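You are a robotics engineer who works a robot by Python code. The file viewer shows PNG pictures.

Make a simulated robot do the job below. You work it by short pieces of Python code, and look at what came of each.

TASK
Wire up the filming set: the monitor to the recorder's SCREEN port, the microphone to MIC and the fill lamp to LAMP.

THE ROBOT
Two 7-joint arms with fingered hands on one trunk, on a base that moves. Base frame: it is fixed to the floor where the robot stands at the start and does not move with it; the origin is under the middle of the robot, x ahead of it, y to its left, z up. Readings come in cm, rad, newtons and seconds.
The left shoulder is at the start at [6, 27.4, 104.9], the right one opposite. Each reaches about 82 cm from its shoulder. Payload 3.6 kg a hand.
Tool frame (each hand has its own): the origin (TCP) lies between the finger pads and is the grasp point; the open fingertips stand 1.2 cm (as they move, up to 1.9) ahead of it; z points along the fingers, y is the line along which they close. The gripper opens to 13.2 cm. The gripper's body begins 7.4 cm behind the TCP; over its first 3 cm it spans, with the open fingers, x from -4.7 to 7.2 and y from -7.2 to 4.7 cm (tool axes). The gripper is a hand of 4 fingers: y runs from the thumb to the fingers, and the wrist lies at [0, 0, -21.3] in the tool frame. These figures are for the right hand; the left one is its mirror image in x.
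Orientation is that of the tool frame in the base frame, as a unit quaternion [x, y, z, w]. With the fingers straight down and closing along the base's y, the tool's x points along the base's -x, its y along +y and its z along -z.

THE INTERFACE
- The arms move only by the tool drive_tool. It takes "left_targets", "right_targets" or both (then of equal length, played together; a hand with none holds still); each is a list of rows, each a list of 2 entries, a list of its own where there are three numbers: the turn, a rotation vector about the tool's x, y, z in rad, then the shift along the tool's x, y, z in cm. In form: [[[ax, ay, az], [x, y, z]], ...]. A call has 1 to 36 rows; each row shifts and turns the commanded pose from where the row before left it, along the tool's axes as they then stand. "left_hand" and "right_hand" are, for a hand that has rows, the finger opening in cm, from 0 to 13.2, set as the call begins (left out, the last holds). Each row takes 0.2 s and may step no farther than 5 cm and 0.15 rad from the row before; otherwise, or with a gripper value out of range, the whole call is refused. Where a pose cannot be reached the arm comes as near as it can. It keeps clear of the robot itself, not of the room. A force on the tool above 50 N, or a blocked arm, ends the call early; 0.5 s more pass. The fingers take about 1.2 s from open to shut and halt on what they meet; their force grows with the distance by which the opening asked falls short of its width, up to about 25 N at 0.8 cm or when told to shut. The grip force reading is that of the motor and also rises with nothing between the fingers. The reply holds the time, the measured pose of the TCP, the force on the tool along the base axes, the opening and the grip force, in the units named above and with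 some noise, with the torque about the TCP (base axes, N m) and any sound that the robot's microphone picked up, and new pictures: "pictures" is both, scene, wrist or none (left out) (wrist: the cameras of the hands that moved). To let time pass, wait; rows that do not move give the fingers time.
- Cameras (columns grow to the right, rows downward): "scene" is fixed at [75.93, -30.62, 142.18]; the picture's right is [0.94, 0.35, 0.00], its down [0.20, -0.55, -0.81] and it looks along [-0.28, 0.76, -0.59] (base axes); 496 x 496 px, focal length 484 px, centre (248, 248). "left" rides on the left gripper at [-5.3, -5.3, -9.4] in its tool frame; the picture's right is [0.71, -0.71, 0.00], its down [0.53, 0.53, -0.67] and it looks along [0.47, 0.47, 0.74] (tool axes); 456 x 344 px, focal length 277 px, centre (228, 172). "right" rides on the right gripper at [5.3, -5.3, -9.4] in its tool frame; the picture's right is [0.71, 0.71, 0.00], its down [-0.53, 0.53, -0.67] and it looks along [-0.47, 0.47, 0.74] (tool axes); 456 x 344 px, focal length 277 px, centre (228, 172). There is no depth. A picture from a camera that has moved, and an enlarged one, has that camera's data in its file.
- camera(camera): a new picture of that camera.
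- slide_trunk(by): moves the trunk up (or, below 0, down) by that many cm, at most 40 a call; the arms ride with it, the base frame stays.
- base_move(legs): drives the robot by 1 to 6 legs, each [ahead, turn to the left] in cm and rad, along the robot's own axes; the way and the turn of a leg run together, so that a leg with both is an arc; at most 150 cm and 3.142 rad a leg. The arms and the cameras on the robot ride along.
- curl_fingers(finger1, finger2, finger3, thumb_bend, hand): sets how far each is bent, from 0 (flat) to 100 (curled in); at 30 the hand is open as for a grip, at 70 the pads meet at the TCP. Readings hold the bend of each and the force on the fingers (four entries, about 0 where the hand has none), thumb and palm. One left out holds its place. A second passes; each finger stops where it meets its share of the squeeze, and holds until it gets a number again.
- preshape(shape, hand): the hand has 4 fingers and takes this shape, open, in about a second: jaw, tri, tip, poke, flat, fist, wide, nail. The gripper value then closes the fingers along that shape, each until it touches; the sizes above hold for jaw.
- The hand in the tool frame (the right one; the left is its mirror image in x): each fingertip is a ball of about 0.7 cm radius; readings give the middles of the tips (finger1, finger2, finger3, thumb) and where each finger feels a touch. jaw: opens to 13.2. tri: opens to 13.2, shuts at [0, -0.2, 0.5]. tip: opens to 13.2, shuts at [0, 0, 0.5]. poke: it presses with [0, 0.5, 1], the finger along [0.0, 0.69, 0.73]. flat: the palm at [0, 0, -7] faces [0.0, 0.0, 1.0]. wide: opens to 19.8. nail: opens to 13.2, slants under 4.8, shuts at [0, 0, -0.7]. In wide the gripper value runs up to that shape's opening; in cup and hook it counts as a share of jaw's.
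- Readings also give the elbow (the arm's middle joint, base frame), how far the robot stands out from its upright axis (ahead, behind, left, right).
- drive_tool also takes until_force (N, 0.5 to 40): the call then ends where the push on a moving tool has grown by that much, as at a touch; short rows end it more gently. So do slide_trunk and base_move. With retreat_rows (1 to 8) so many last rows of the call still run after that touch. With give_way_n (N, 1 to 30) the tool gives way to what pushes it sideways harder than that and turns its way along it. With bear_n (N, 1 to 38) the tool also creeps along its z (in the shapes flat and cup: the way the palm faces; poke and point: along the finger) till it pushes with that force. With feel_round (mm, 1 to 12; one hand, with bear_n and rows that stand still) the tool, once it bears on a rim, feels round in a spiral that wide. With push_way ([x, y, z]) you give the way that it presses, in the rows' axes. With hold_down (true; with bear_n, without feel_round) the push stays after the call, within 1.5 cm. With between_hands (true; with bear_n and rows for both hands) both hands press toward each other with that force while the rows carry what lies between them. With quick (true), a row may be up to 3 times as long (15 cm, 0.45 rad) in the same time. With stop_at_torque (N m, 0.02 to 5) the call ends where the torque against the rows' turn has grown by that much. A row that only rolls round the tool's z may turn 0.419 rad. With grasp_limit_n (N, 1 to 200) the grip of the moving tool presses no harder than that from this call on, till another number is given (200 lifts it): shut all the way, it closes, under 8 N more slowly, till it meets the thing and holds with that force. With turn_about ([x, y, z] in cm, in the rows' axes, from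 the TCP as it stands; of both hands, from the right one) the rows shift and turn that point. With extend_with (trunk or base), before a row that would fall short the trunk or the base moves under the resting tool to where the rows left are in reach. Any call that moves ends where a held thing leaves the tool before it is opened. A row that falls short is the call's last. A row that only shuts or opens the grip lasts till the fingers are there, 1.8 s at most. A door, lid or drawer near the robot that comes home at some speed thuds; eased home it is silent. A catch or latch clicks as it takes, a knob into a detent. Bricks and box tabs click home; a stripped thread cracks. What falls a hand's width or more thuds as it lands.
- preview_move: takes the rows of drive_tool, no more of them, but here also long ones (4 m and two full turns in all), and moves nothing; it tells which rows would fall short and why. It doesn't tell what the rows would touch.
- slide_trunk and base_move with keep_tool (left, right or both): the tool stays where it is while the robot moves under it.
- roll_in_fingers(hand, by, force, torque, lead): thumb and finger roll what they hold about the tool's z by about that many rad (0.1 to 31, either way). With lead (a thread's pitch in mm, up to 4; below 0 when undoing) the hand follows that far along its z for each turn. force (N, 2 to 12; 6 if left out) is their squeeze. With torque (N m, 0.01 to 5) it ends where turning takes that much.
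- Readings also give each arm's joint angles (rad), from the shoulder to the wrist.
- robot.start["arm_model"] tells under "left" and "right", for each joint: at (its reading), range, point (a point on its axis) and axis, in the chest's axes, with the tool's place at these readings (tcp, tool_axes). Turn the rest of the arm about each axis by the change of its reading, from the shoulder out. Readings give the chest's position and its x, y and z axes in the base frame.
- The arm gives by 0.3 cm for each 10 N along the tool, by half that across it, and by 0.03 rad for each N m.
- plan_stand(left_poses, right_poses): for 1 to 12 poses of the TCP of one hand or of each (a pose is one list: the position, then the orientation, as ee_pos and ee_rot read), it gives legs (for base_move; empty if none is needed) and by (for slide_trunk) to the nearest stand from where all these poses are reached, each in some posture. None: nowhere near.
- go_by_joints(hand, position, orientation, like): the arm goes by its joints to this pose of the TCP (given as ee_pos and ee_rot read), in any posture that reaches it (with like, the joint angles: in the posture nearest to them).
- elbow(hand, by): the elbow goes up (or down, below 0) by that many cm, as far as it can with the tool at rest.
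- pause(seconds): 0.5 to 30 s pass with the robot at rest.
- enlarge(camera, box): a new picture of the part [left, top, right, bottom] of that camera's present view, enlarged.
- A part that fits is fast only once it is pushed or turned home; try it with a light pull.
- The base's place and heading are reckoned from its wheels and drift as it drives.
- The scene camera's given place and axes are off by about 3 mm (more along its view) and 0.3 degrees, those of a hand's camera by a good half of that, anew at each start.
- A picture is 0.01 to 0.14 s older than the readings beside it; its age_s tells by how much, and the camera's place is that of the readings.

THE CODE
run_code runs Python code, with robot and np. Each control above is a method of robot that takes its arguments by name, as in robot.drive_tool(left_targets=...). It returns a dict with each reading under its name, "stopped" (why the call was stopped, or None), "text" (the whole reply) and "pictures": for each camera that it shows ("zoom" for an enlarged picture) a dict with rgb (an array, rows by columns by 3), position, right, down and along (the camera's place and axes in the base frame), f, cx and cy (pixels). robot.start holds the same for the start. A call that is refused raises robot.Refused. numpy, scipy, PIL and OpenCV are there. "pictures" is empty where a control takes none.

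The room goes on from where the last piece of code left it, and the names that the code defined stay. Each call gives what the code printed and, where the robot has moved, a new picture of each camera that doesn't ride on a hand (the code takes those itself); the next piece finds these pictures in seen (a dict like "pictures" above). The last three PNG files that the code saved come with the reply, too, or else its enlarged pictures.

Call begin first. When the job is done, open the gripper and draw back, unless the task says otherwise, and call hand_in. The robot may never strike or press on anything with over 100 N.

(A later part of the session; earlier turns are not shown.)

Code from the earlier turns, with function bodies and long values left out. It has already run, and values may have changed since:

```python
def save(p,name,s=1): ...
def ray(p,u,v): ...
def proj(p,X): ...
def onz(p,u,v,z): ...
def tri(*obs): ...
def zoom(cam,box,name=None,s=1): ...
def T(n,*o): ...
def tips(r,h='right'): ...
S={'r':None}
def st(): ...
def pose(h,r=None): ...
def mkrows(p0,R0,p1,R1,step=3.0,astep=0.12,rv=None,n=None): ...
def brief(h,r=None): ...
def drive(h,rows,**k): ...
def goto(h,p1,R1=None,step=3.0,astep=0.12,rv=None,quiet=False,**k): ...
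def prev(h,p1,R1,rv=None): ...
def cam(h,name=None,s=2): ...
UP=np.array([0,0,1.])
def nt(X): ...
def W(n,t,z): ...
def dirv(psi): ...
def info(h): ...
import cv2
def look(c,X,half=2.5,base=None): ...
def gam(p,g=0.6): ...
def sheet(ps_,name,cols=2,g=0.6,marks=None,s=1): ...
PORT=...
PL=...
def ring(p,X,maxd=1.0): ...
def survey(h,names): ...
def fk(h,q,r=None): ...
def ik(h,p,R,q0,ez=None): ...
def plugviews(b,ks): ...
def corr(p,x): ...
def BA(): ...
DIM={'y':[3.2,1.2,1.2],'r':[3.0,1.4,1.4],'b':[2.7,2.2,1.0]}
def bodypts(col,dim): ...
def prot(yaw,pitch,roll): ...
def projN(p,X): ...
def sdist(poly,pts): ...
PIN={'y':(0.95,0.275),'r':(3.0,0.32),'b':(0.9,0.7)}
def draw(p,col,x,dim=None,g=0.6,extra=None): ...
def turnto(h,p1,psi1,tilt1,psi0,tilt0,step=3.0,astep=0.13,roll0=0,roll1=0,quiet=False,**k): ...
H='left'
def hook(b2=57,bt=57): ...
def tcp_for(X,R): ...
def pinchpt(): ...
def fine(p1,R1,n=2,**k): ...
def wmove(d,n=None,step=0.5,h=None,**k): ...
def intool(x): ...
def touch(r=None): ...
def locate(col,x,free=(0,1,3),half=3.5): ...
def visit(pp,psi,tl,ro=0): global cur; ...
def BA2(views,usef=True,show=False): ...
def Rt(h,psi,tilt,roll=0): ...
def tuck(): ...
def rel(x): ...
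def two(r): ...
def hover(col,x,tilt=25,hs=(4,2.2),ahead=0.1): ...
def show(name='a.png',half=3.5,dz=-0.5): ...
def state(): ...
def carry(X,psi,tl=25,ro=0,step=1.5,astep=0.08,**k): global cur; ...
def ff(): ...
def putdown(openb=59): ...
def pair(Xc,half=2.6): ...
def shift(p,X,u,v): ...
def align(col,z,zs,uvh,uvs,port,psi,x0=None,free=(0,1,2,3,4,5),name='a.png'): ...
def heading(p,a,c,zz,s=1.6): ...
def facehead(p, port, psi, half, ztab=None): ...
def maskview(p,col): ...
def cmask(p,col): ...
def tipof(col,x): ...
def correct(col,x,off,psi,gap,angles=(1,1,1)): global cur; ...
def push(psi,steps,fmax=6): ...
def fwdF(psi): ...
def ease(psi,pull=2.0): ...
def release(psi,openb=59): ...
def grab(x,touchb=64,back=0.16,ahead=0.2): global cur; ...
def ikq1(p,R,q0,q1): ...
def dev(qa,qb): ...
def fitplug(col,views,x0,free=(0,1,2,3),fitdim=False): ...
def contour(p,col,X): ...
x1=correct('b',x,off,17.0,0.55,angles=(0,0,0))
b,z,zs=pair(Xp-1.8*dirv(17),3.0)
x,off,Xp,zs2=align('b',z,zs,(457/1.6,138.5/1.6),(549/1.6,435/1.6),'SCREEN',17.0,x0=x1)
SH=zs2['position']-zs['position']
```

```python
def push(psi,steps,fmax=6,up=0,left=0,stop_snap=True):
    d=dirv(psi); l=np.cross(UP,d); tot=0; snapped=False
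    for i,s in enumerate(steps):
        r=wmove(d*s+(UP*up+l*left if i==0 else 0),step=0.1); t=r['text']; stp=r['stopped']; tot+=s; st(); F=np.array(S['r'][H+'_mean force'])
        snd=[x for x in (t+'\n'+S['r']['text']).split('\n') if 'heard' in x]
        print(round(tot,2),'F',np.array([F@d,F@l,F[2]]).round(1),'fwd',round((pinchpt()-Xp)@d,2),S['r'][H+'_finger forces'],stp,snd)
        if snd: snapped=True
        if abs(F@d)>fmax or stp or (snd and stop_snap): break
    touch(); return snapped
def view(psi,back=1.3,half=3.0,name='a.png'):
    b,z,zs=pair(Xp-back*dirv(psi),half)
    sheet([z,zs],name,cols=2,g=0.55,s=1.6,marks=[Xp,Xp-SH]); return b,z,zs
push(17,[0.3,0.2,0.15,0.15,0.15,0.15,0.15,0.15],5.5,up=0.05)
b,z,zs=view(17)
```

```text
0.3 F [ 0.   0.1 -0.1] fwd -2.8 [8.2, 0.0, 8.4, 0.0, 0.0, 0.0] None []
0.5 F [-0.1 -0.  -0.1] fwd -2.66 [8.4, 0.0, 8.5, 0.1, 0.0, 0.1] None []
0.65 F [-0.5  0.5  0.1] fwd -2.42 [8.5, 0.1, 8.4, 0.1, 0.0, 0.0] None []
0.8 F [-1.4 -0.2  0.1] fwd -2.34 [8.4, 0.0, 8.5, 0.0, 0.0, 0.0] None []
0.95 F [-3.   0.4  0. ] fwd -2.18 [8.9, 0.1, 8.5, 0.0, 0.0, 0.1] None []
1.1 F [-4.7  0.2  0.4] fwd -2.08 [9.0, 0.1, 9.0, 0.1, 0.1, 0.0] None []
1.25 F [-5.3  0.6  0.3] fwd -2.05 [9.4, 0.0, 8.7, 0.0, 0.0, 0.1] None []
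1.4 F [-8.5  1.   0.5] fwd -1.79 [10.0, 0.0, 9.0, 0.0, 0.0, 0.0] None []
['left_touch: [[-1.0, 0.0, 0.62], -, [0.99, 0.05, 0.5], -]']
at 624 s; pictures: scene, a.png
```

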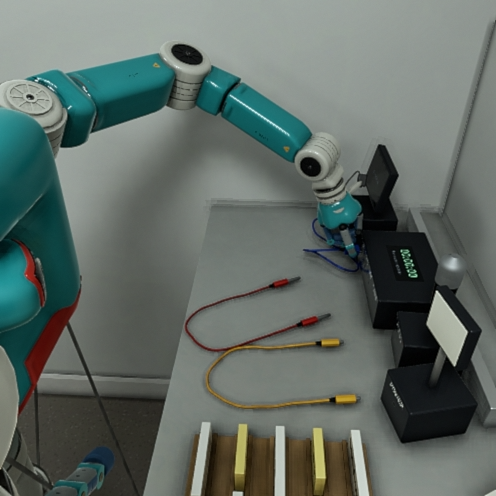

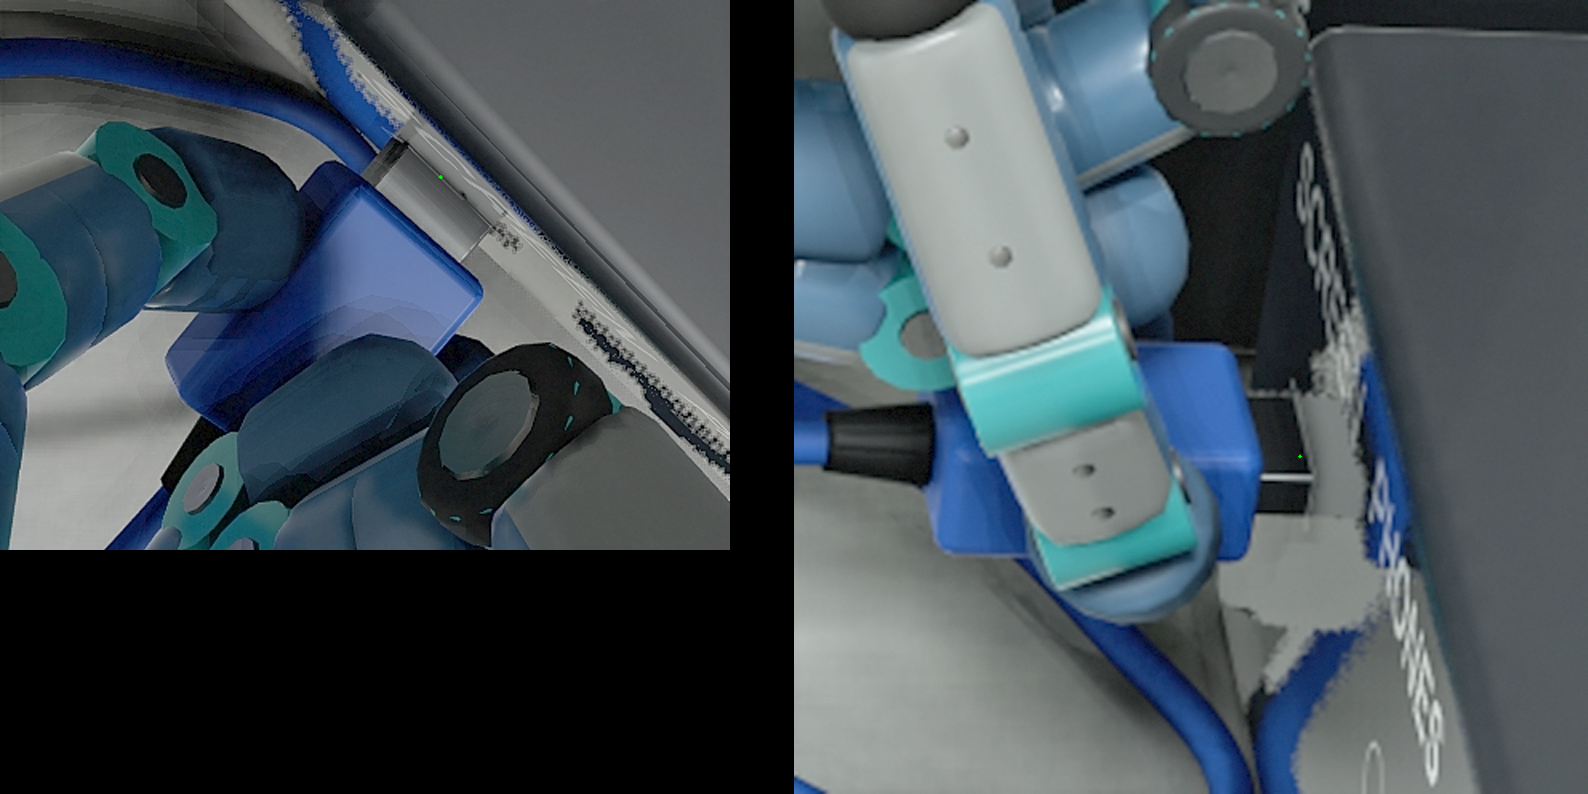

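```python
sn=push(17,[0.15]*8,16)
if sn: push(17,[0.15],16)
b,z,zs=view(17)
```

```text
0.15 F [-9.3  0.2  0.7] fwd -1.88 [9.5, 0.1, 9.6, 0.1, 0.0, 0.0] None []
0.3 F [-10.6   0.1   0.8] fwd -1.85 [9.8, 0.0, 9.4, 0.1, 0.0, 0.0] None []
0.45 F [-12.2   0.    1.3] fwd -1.8 [10.0, 0.0, 9.9, 0.1, 0.1, 0.0] None []
0.6 F [-10.   -0.1   1.2] fwd -1.38 [9.8, 0.1, 9.7, 0.0, 0.0, 0.0] None ['heard: snap']
['left_touch: [[-1.12, 0.01, 0.64], -, [0.97, 0.02, 0.51], -]']
0.15 F [-10.6  -0.1   0.9] fwd -1.2 [9.9, 0.0, 9.5, 0.0, 0.1, 0.1] None []
['left_touch: [[-1.05, -0.06, 0.58], -, [1.06, -0.06, 0.5], -]']
at 629 s; pictures: scene, a.png
```

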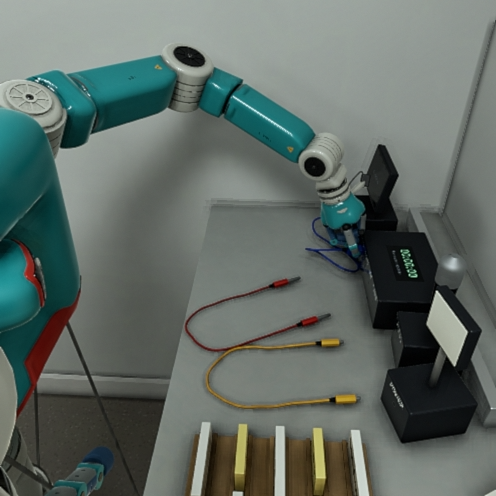

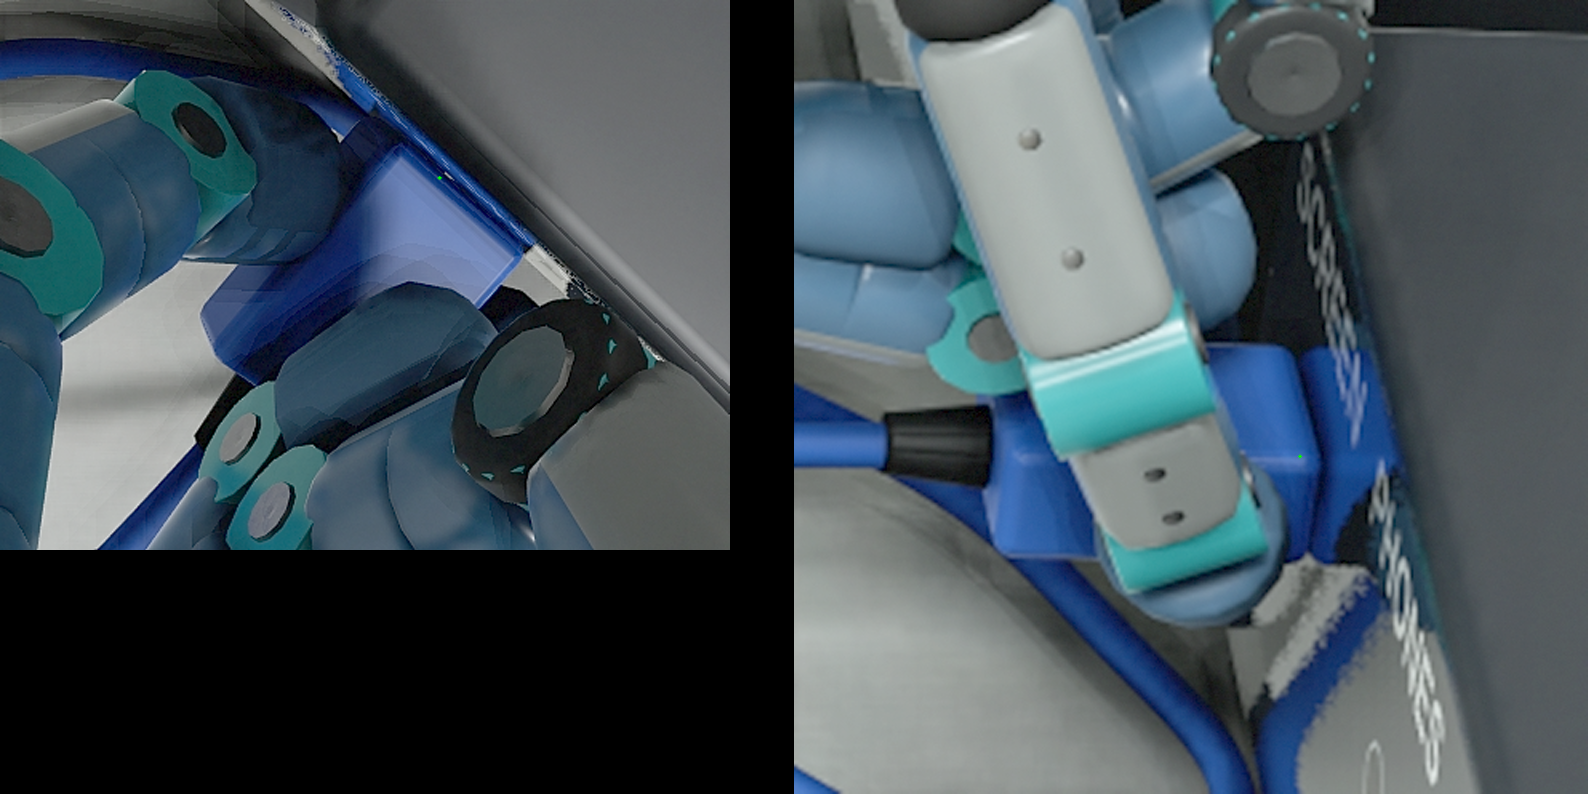

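```python
zs1=ease(17)
release(17)
cur=(17,25,0)
zs=look('scene',Xp-1.3*dirv(17),3.8)
carry(W(70,24,96),17,25,step=2.5)
zs3=look('scene',W(78,34,88),16); b=cam(H)
sheet([zs1,zs,zs3,b],'a.png',cols=2,g=0.55)
```

```text
back 0.3 -7.3 -1.25
  back 0.6 -2.3 -1.39
  back 0.87 3.8 -1.37
rest [2.04, 2.88, -0.95]
bend [62.0, 84.0, 62.0, 100.0] f1 [-1.96  0.51] f3 [1.99 0.57] f2 [-0.6 -1.8] th [ 2.2 -3.7] ff [0.0, 0.0, 0.0, 0.1, 0.0, 0.1] F [-0.04, 0.18, -0.3] pinch [68.68 52.39 84.5 ]
[]
bend [59.0, 85.0, 59.0, 100.0] f1 [-2.51  0.48] f3 [2.5  0.58] f2 [-0.7 -1.7] th [ 2.2 -3.8] ff [0.1, 0.1, 0.0, 0.0, 0.0, 0.1] F [0.24, 0.12, 0.04] pinch [68.68 52.39 84.5 ]
[]
left pos [65.9  51.55 90.18] x [ 0.304 -0.952  0.035] z [ 0.393  0.092 -0.915] F [0.08, 0.37, 0.2] w 3.93 ff [0.0, 0.0, 0.0, 0.0, 0.0, 0.0] stop None
stop None err [-0.05  0.15  0.16] 0.005 F [0.05, 0.39, 0.2]
left nt [69.8  24.16 96.57] elbow [ 38.   40.3 124.2] q [1.206, 1.71, -1.337, 2.143, -1.82, 0.967, 0.874]
bend [59.0, 85.0, 59.0, 100.0] f1 [-2.51  0.48] f3 [2.5  0.58] f2 [-0.7 -1.7] th [ 2.2 -3.8] ff [0.0, 0.1, 0.0, 0.1, 0.0, 0.0]
at 644 s; pictures: scene, a.png
```

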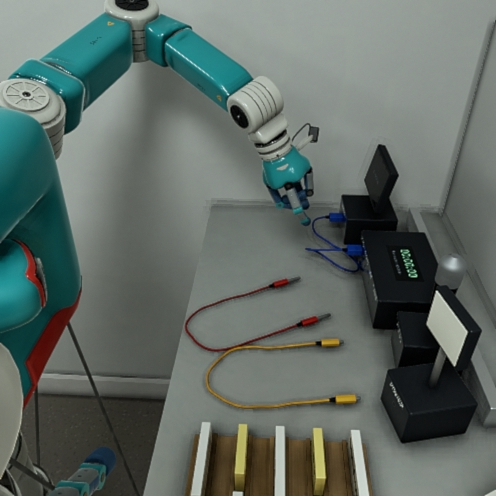

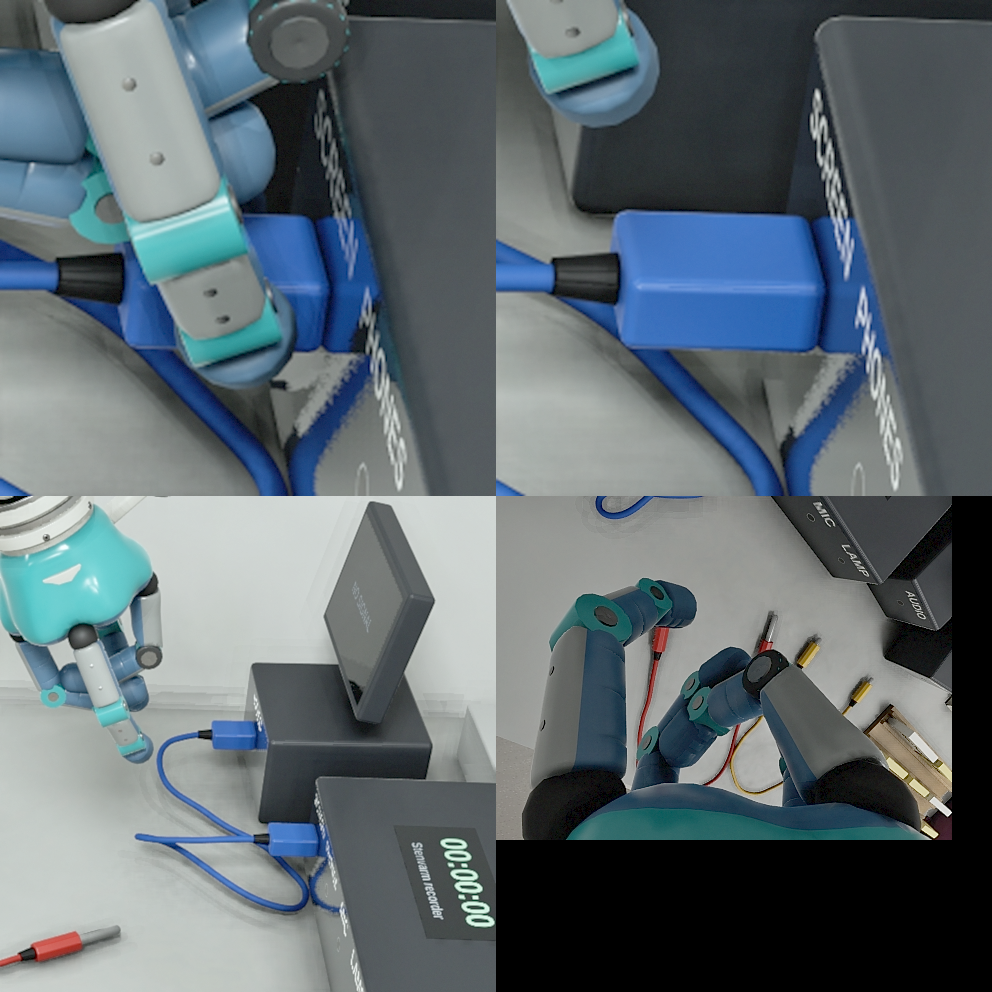

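```python
def scenefit(col,X,psi):
    sb=cam('scene'); zs=look('scene',X,5,sb); xx,d,e=fitplug(col,[zs],np.r_[X[:2],80.2,psi,0,0],free=(0,1,3)); print('scene',xx,nt(xx[:3]),round(e,3))
    return np.r_[xx[0]+0.15,xx[1]+0.4,80.55,xx[3],0,0],draw(zs,col,xx,g=1)
x,im=scenefit('y',PL['yB'],24)
r=robot.curl_fingers(finger1=61,finger3=61,hand=H)
carry(x[:3]+[0,0,8],x[3],25,step=2.5)
x,z,b=hover('y',x); info(H)
xf,_,e=fitplug('y',[z],x,free=(0,1,2,3)); print(xf,e,rel(xf))
sheet([b,draw(z,'y',x,g=1)],'b.png',cols=2,g=0.6)
```

```text
scene [69.184 28.457 80.2   24.053  0.     0.   ] [74.481  6.986 80.2  ] 0.011
stop None err [-0.33 -0.25 -0.08] 0.008 F [0.13, -0.26, 0.01]
left nt [74.16  7.16 88.88] elbow [ 53.4  31.2 116.1] q [1.276, 1.082, -1.428, 2.016, -2.154, 1.248, 1.485]
bend [61.0, 84.0, 61.0, 100.0] f1 [-2.16  0.47] f3 [2.16 0.5 ] f2 [-0.7 -1.7] th [ 2.2 -3.7] ff [0.1, 0.1, 0.0, 0.0, 0.1, 0.0]
[69.337 28.568 80.55  24.217  0.     0.   ] 0.01 [-0.22 -0.28 -3.91]
[69.51  28.518 80.55  23.786  0.     0.   ] 0.022 [ 0.24  0.11 -2.21]
left nt [74.39  6.79 83.17] elbow [ 53.7  30.3 112.6] q [1.169, 1.005, -1.459, 1.932, -2.286, 1.189, 1.518]
[69.398 28.694 81.074 23.967  0.     0.   ] 0.009586323962522278 [ 0.21  0.32 -1.69]
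at 655 s; pictures: scene, b.png
```

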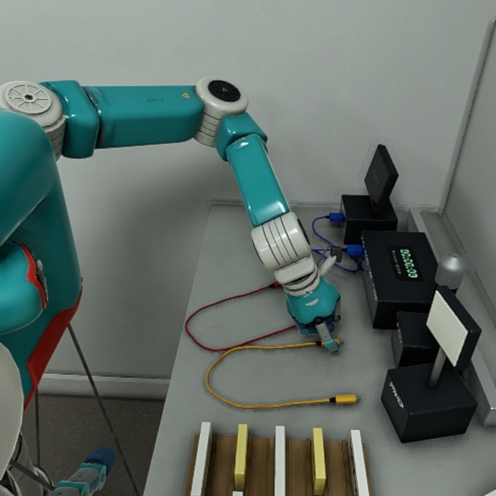

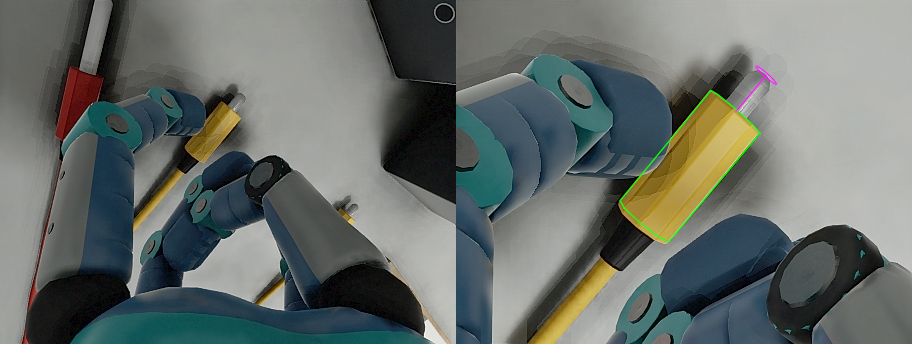

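```python
def grab(x,touchb=64,back=0.16,ahead=0.2):
    global cur
    d=x[:3]-ahead*dirv(x[3])-pinchpt()
    wmove([d[0],d[1],81.9-pinchpt()[2]]); st()
    r=wmove([0,0,-1.6],step=0.08,until_force=1.2); print(r['stopped']); state()
    zt=pinchpt()[2]
    if zt>81.6: print('too high'); return False
    for i in range(6):
        wmove([0,0,0.07]); st(); print('  up',pinchpt().round(2),ff())
        if ff()<0.3: break
    if back: wmove([0,0,back/2]); st()
    for b2 in [touchb-2,touchb,touchb+11]:
        r=robot.curl_fingers(finger1=b2,finger3=b2,hand=H); state()
    r=wmove([0,0,0.8],step=0.2); st(); state()
    r=robot.curl_fingers(finger1=84,finger3=84,hand=H); state()
    cur=(x[3],25,0); return True
x[:2]=(x[:2]+xf[:2])/2
grab(x,touchb=67,back=0.08,ahead=0.3)
b,z,zs=show()
```

```text
stopped in row 15 (left hand): the force on the tool changed by as much as was asked; the commanded pose now lies on the row's line, as far along as the tool got
bend [62.0, 85.0, 61.0, 100.0] f1 [-2.03  0.52] f3 [2.16 0.5 ] f2 [-0.8 -1.7] th [ 2.2 -3.8] ff [1.0, 0.1, 1.2, 0.0, 0.0, 0.1] F [0.34, 0.54, 2.09] pinch [69.25 28.56 80.94]
['left_touch: [[-1.98, 0.46, 1.28], -, [2.1, 0.42, 1.27], -]']
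  up [69.31 28.63 80.89] 0.1
bend [65.0, 84.0, 65.0, 100.0] f1 [-1.42  0.6 ] f3 [1.37 0.62] f2 [-0.6 -1.6] th [ 2.2 -3.7] ff [1.9, 0.0, 1.6, 0.0, 0.1, 0.0] F [-0.79, -0.17, 2.47] pinch [69.23 28.63 81.02]
['left_touch: [[-1.33, 0.45, 1.39], -, [1.31, 0.36, 1.39], -]']
bend [68.0, 84.0, 66.0, 100.0] f1 [-1.2   0.36] f3 [1.31 0.43] f2 [-0.7 -1.7] th [ 2.2 -3.7] ff [0.1, 0.0, 1.1, 0.1, 0.1, 0.1] F [-0.18, 0.46, 1.16] pinch [69.29 28.71 80.79]
['left_touch: [-, -, [1.1, 0.27, 1.12], -]']
bend [67.0, 85.0, 69.0, 100.0] f1 [-1.18  0.54] f3 [0.79 0.46] f2 [-0.7 -1.7] th [ 2.2 -3.7] ff [7.1, 0.0, 8.2, 0.0, 0.0, 0.0] F [0.45, -0.59, 1.94] pinch [69.2  28.66 80.86]
['left_touch: [[-0.83, 0.01, 0.61], -, [0.36, 0.07, 0.62], -]']
bend [67.0, 85.0, 69.0, 100.0] f1 [-1.18  0.54] f3 [0.79 0.46] f2 [-0.7 -1.7] th [ 2.2 -3.7] ff [6.6, 0.0, 6.9, 0.0, 0.0, 0.0] F [-0.1, 0.02, -0.57] pinch [69.21 28.56 81.74]
['left_touch: [[-0.76, 0.19, 0.54], -, [0.41, -0.02, 0.58], -]']
bend [67.0, 85.0, 69.0, 100.0] f1 [-1.18  0.54] f3 [0.79 0.46] f2 [-0.7 -1.7] th [ 2.2 -3.8] ff [7.2, 0.1, 7.4, 0.1, 0.1, 0.0] F [-0.04, -0.4, -0.1] pinch [69.21 28.56 81.74]
['left_touch: [[-0.77, 0.15, 0.61], -, [0.47, -0.04, 0.58], -]']
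at 673 s; pictures: scene, a.png
```

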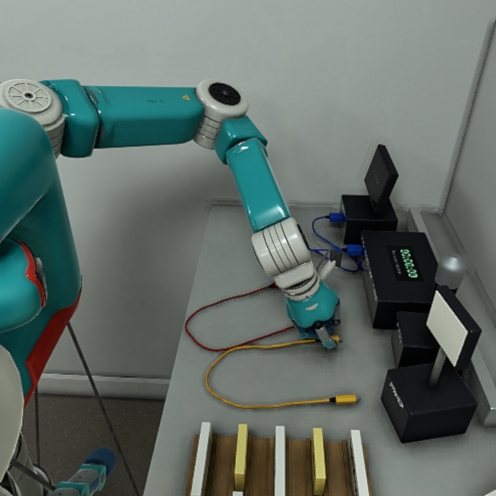

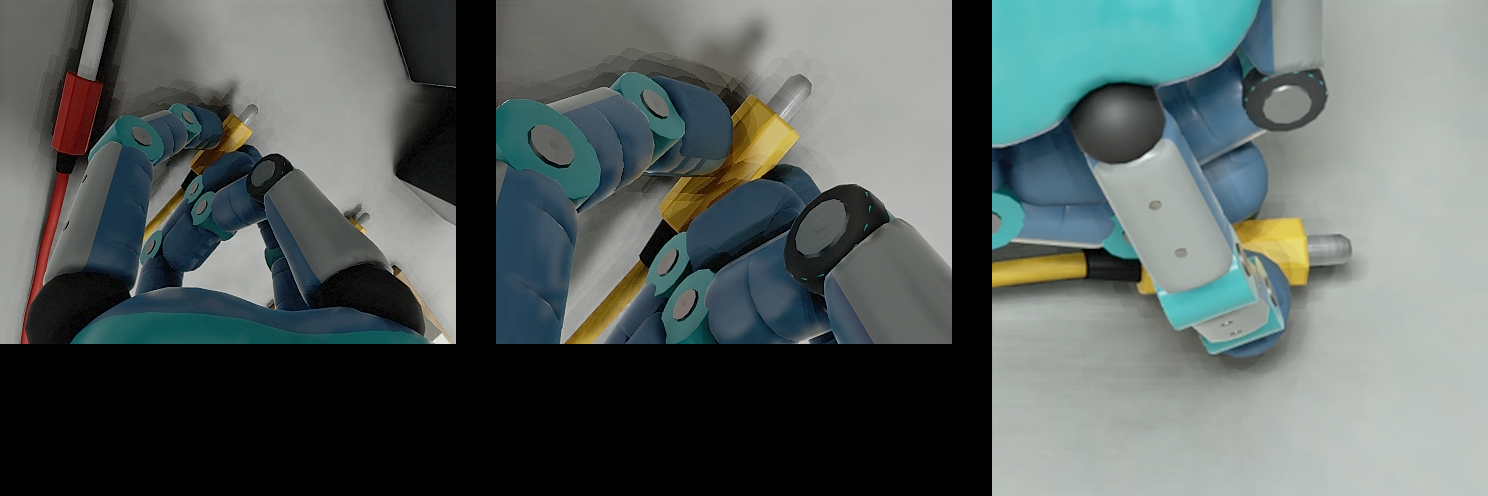

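```python
carry(W(73.6,0.2,82.0),8)
putdown(62); wmove([0,0,5],step=1); st()
s0=cam('scene')
x,im=scenefit('r',PL['rB'],43.5)
r=robot.curl_fingers(finger1=61,finger3=61,hand=H)
carry(x[:3]+[0,0,8],x[3],25,step=2.5)
x,z,b=hover('r',x); info(H)
xf,_,e=fitplug('r',[z],x,free=(0,1,2,3)); print(xf,e,rel(xf))
sheet([s0,b,draw(z,'r',x,g=1)],'b.png',cols=3,g=0.6)
```

```text
stop None err [ 0.1   0.18 -0.23] 0.003 F [-0.01, 0.06, 0.01]
left nt [73.56  0.37 82.18] elbow [ 55.4  27.2 111.6] q [1.189, 0.885, -1.485, 1.908, -2.304, 1.127, 1.347]
bend [67.0, 85.0, 69.0, 100.0] f1 [-1.18  0.54] f3 [0.79 0.46] f2 [-0.7 -1.7] th [ 2.2 -3.7] ff [7.2, 0.0, 7.4, 0.1, 0.0, 0.0]
scene [56.88  40.305 80.2   22.779  0.     0.   ] [66.179 21.913 80.2  ] 0.037
stop None err [-0.16 -0.06 -0.22] 0.008 F [0.06, 0.26, -0.15]
left nt [66.08 22.22 88.74] elbow [ 39.5  40.3 121.4] q [1.108, 1.634, -1.485, 2.269, -2.201, 0.927, 1.288]
bend [61.0, 85.0, 61.0, 100.0] f1 [-2.15  0.45] f3 [2.07 0.46] f2 [-0.7 -1.8] th [ 2.2 -3.6] ff [0.1, 0.0, 0.0, 0.0, 0.0, 0.0]
[56.657 40.76  80.55  43.375  0.     0.   ] 0.006 [-0.44  0.26 -4.17]
[56.766 40.699 80.55  43.085  0.     0.   ] 0.014 [ 0.08 -0.09 -2.08]
left nt [65.91 22.28 83.04] elbow [ 43.7  39.  117. ] q [0.998, 1.436, -1.491, 2.189, -2.388, 1.121, 1.766]
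[56.642 40.795 80.942 43.169  0.     0.   ] 0.01541059025105486 [ 0.05  0.06 -1.69]
at 695 s; pictures: scene, b.png
```

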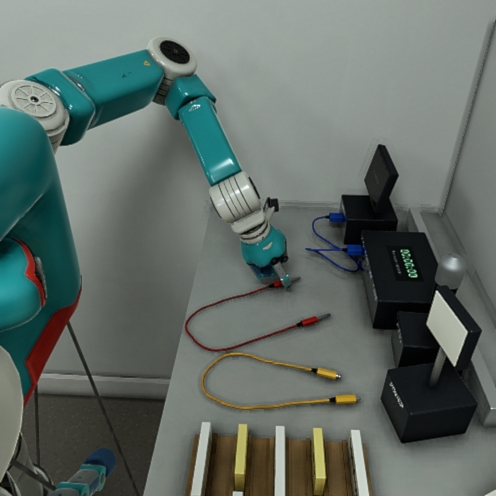

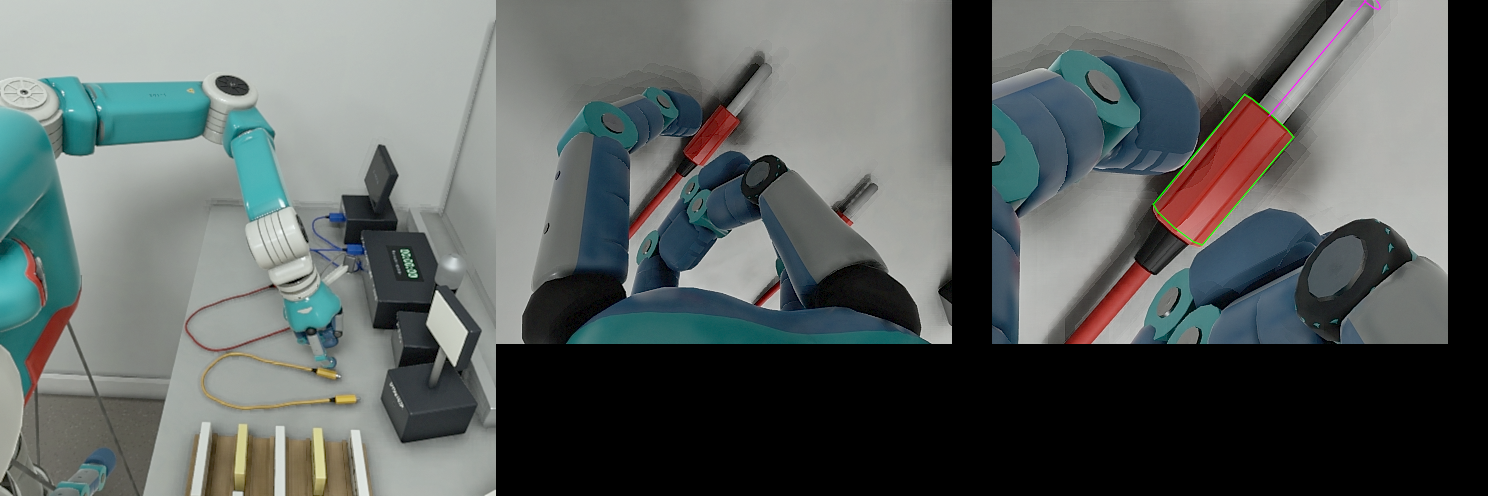

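```python
x[:2]=(x[:2]+xf[:2])/2
ok=grab(x,touchb=67,back=0.16,ahead=0.35)
show('b.png')
if ok and ff()>5:
    wmove([0,0,2.5],step=0.8); st()
    carry(PORT['MIC']-6.6*dirv(17)+[0,0,0.4],17)
    robot.pause(seconds=1)
    b,z,zs=pair(PORT['MIC']-3.6*dirv(17),4.3)
    sheet([z,zs],'a.png',cols=2,g=0.55,s=1.6)
```

```text
stopped in row 15 (left hand): the force on the tool changed by as much as was asked; the commanded pose now lies on the row's line, as far along as the tool got
bend [61.0, 85.0, 61.0, 100.0] f1 [-2.11  0.61] f3 [2.16 0.49] f2 [-0.7 -1.7] th [ 2.2 -3.7] ff [0.6, 0.0, 2.2, 0.1, 0.1, 0.0] F [-1.54, 0.29, 2.63] pinch [56.48 40.55 80.96]
['left_touch: [[-1.96, 0.46, 1.35], -, [2.16, 0.37, 1.27], -]']
  up [56.59 40.54 80.99] 3.0
  up [56.53 40.55 81.01] 0.4
  up [56.42 40.8  80.95] 0.1
bend [65.0, 84.0, 65.0, 100.0] f1 [-1.55  0.6 ] f3 [1.48 0.5 ] f2 [-0.6 -1.7] th [ 2.2 -3.6] ff [0.1, 0.0, 0.1, 0.1, 0.1, 0.0] F [-0.54, 0.18, -0.06] pinch [56.39 40.45 81.02]
[]
bend [65.0, 84.0, 68.0, 100.0] f1 [-1.2  0.7] f3 [0.94 0.47] f2 [-0.6 -1.7] th [ 2.2 -3.6] ff [2.3, 0.1, 1.2, 0.0, 0.0, 0.1] F [-0.54, -0.15, 0.31] pinch [56.39 40.43 81.06]
['left_touch: [[-1.04, 0.17, 0.98], -, [0.59, 0.03, 0.64], -]']
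bend [66.0, 84.0, 70.0, 100.0] f1 [-1.16  0.59] f3 [0.79 0.37] f2 [-0.7 -1.7] th [ 2.2 -3.6] ff [7.2, 0.0, 7.1, 0.0, 0.0, 0.1] F [0.18, 0.21, 0.77] pinch [56.38 40.46 81.03]
['left_touch: [[-0.78, 0.06, 0.71], -, [0.38, 0.04, 0.5], -]']
bend [66.0, 85.0, 70.0, 100.0] f1 [-1.16  0.59] f3 [0.79 0.37] f2 [-0.7 -1.7] th [ 2.2 -3.6] ff [6.8, 0.1, 7.0, 0.0, 0.0, 0.0] F [0.2, -0.21, -0.03] pinch [56.35 40.53 81.81]
['left_touch: [[-0.78, 0.0, 0.68], -, [0.36, 0.02, 0.48], -]']
bend [66.0, 85.0, 71.0, 100.0] f1 [-1.19  0.7 ] f3 [0.68 0.31] f2 [-0.7 -1.7] th [ 2.2 -3.6] ff [7.3, 0.0, 7.2, 0.0, 0.0, 0.1] F [-0.04, -0.35, -0.5] pinch [56.35 40.53 81.81]
['left_touch: [[-0.81, 0.1, 0.74], -, [0.35, -0.03, 0.47], -]']
stop None err [-0.04  0.19 -0.01] 0.007 F [-0.18, -0.09, -0.28]
left nt [75.84 19.76 84.84] elbow [ 47.1  36.8 116.8] q [1.129, 1.323, -1.484, 1.862, -2.108, 0.862, 1.072]
bend [66.0, 85.0, 71.0, 100.0] f1 [-1.19  0.7 ] f3 [0.68 0.31] f2 [-0.7 -1.7] th [ 2.2 -3.8] ff [7.1, 0.0, 7.0, 0.0, 0.0, 0.0]
at 718 s; pictures: scene, b.png, a.png
```

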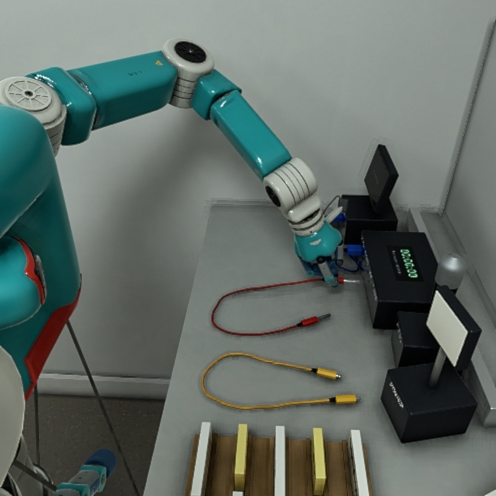

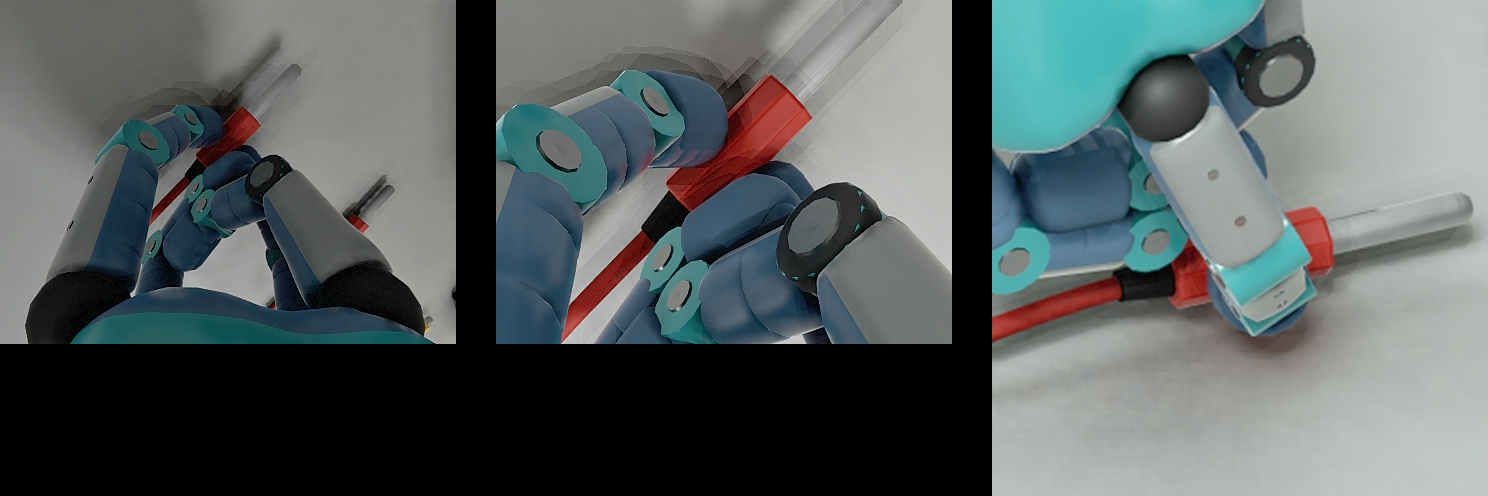

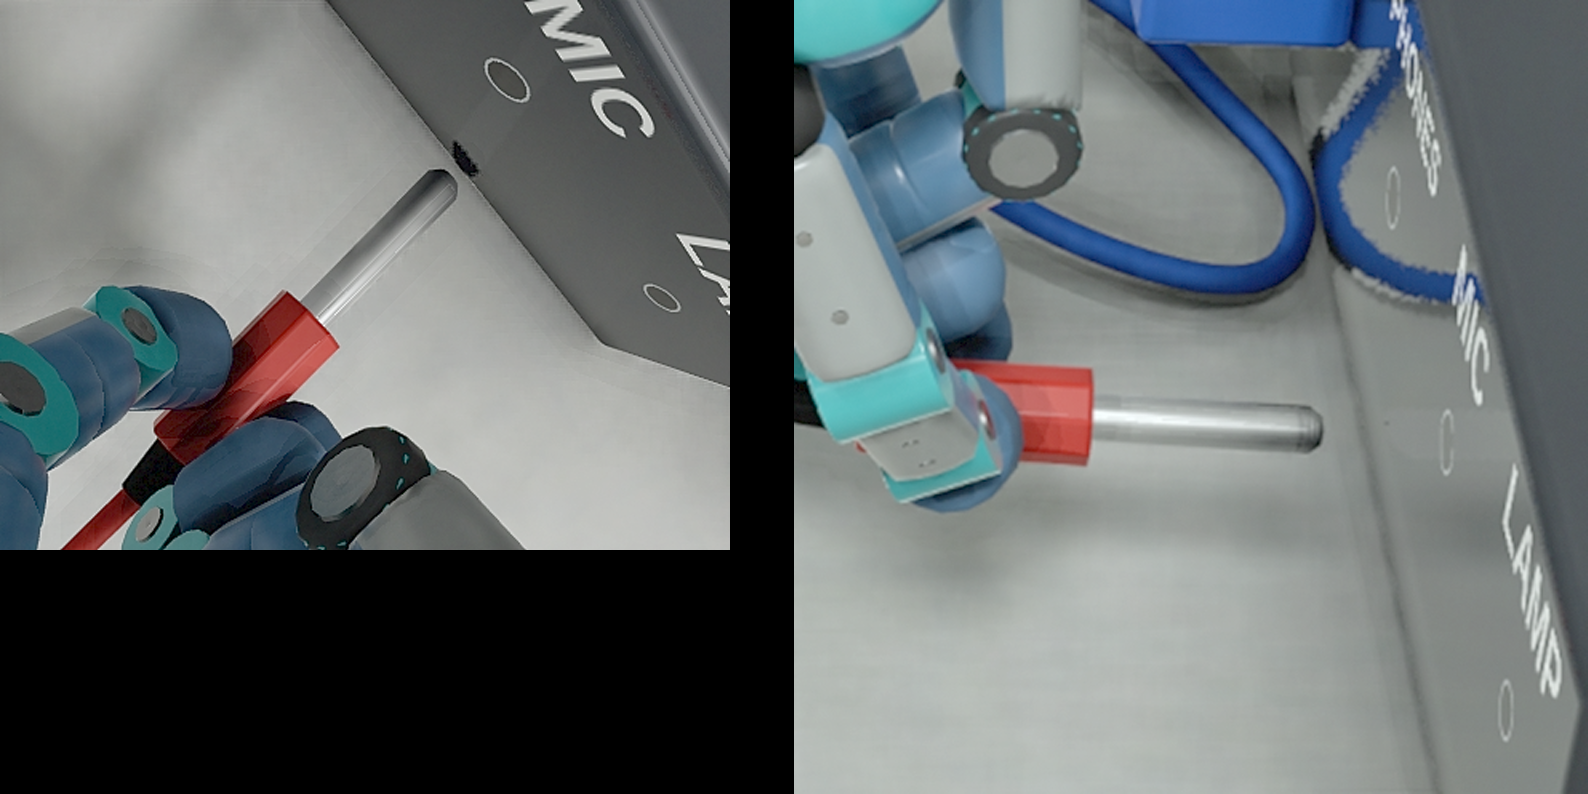

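```python
def alignpin(col,z,zs,port,psi,ph,ps_,th,ts,bh,bs,name='b.png'):
    global Xp,SH
    s=lambda a:(a[0]/1.6,a[1]/1.6); s2=lambda a:((a[0]-794)/1.6,a[1]/1.6)
    Xp=onz(z,*s(ph),PORT[port][2]); zs2,SH=shift(zs,Xp,*s2(ps_))
    tip,e1=tri((z,*s(th)),(zs2,*s2(ts))); base,e2=tri((z,*s(bh)),(zs2,*s2(bs)))
    a=tip-base; L=np.linalg.norm(a); a/=L; yaw=np.degrees(np.arctan2(a[1],a[0])); pit=np.degrees(np.arcsin(a[2]))
    x=np.r_[tip-a*(DIM[col][0]/2+PIN[col][0]),yaw,pit,0]
    d=dirv(psi); l=np.cross(UP,d); o=tip-Xp; off=np.array([o@d,o@l,o[2]])
    print('picked: off',off.round(2),'yaw',round(yaw,1),'pitch',round(pit,1),'pin',round(L,2),e1,e2,'SH',SH)
    xb,_,er=fitplug(col,[z,zs2],x,free=(0,1,2,3,4,5)); o=tipof(col,xb)-Xp; offb=np.array([o@d,o@l,o[2]])
    print('body fit: off',offb.round(2),xb[3:].round(1),round(er,3),'rel',rel(xb))
    sheet([draw(z,col,x,g=0.55,extra=Xp),draw(zs2,col,x,g=0.55,extra=Xp)],name,cols=2,g=1,s=1.6)
    return x,off,xb,offb
x,off,xb,offb=alignpin('r',z,zs,'MIC',17,(507,80),(1447,442),(450,176),(1321,430),(312,320),(1090,417))
```

```text
picked: off [-1.66 -0.17  0.28] yaw 13.6 pitch 1.4 pin 2.95 [0.02, 0.02] [0.02, 0.02] SH [0.074 0.363 0.451]
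body fit: off [-1.64 -0.25  0.24] [12.4  0.7 18.1] 0.019 rel [ 0.38  0.1  -0.21]
at 718 s; pictures: b.png
```

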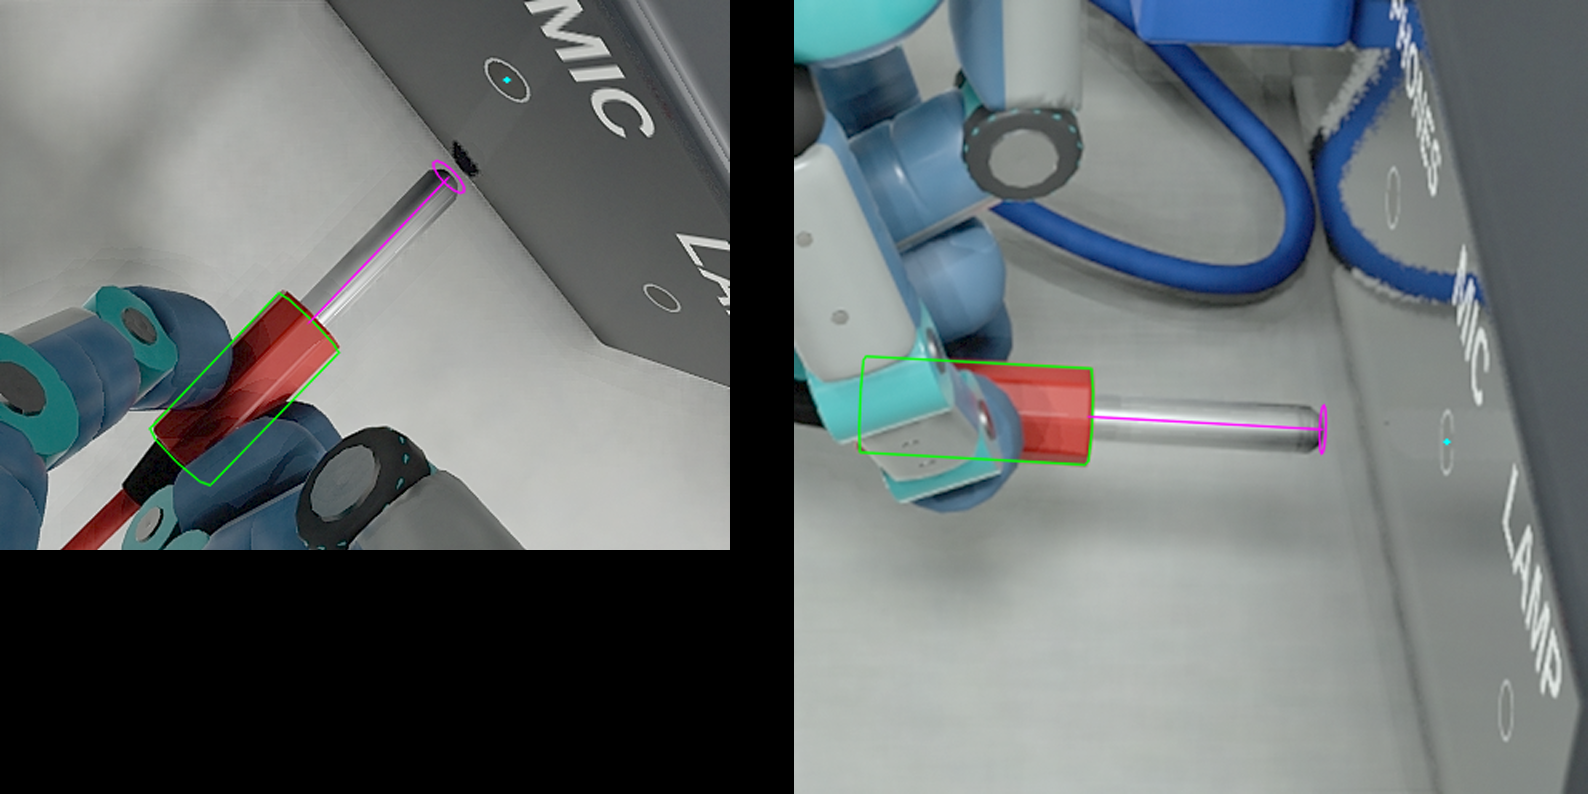

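```python
x[3]=13.3;x[4]=1.2
x1=correct('r',x,off,17.0,0.5,angles=(1,1,0))
b,z,zs=view(17,2.3,3.2)
```

```text
at 721 s; pictures: scene, a.png
```

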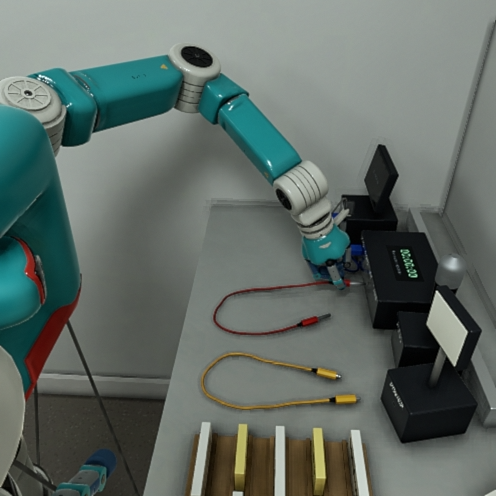

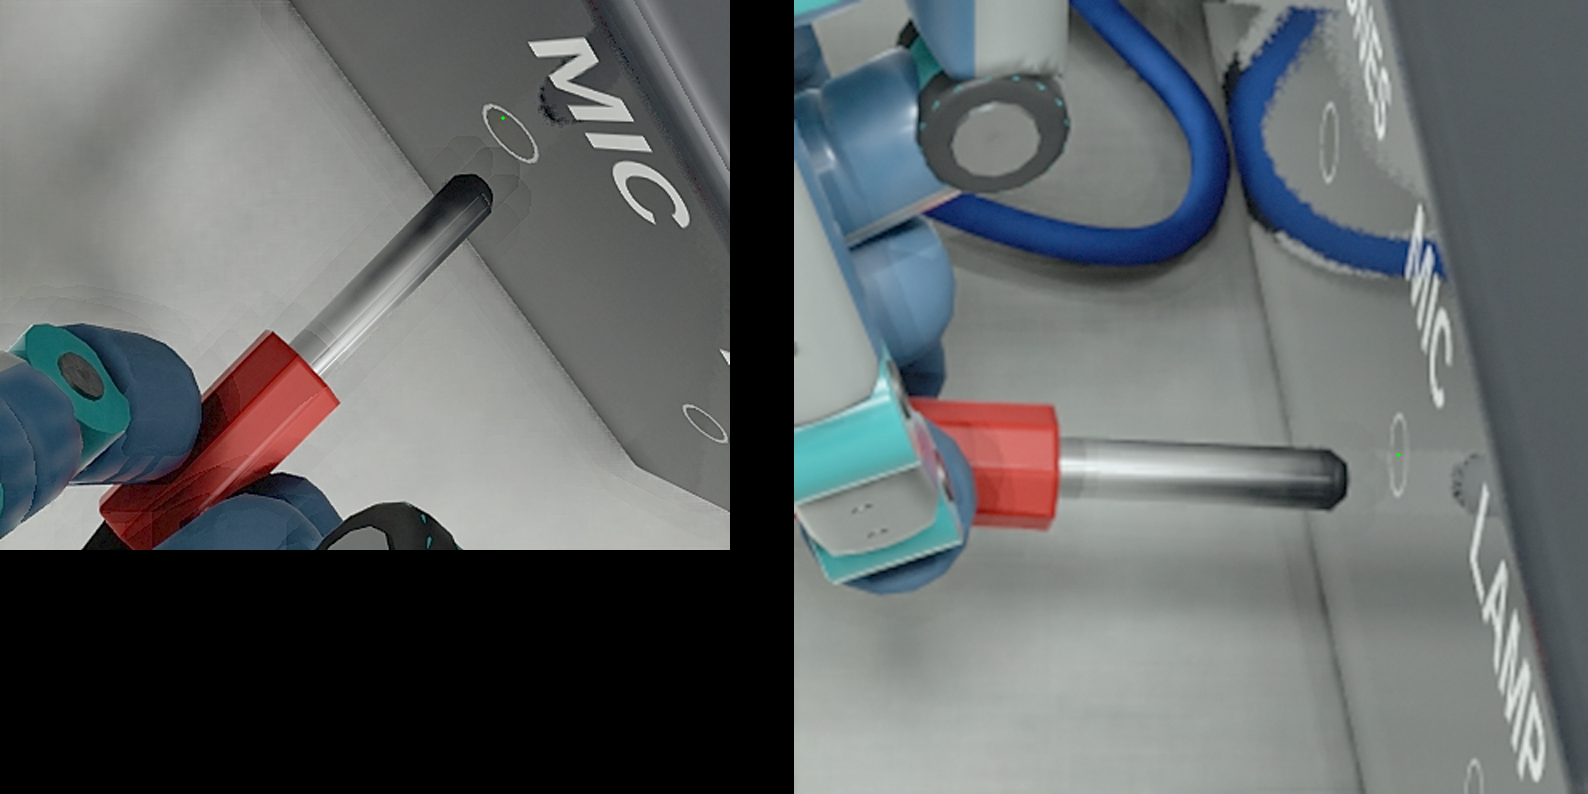

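```python
x,off,xb,offb=alignpin('r',z,zs,'MIC',17,(510.5,133),(1399,456),(483,183),(1345,480),(304,367),(1054,467))
```

```text
picked: off [-0.54 -0.24 -0.13] yaw 16.5 pitch -0.1 pin 2.95 [0.01, 0.01] [0.01, 0.01] SH [0.097 0.296 0.365]
body fit: off [-0.53 -0.23 -0.14] [16.9 -0.1 17.1] 0.012 rel [ 0.26  0.06 -0.38]
at 721 s; pictures: b.png
```

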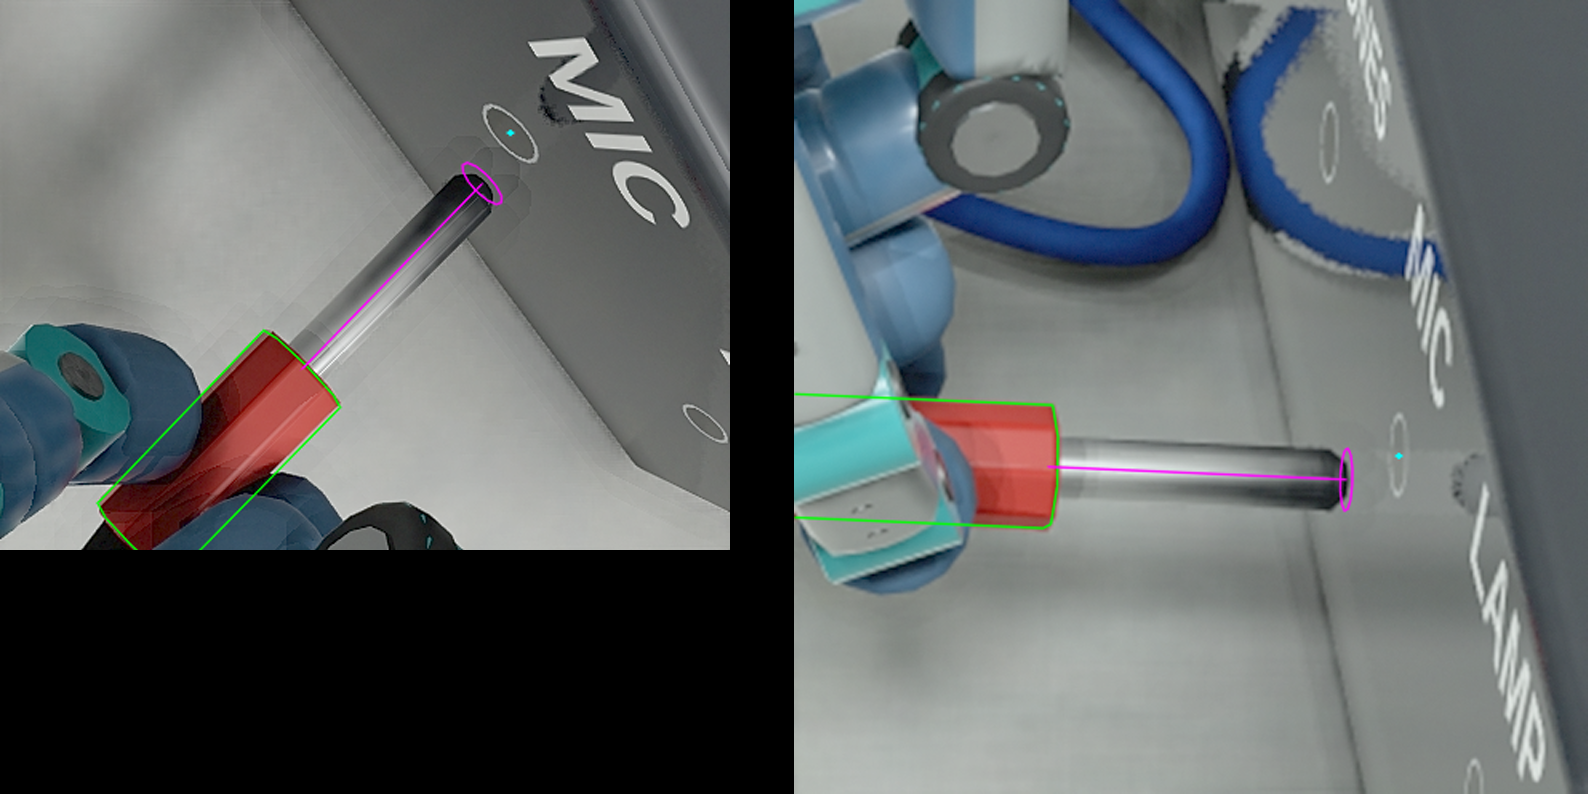

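```python
x1=correct('r',x,off,17.0,0.4,angles=(0,0,0))
b,z,zs=view(17,2.3,3.2)
```

```text
at 722 s; pictures: scene, a.png
```

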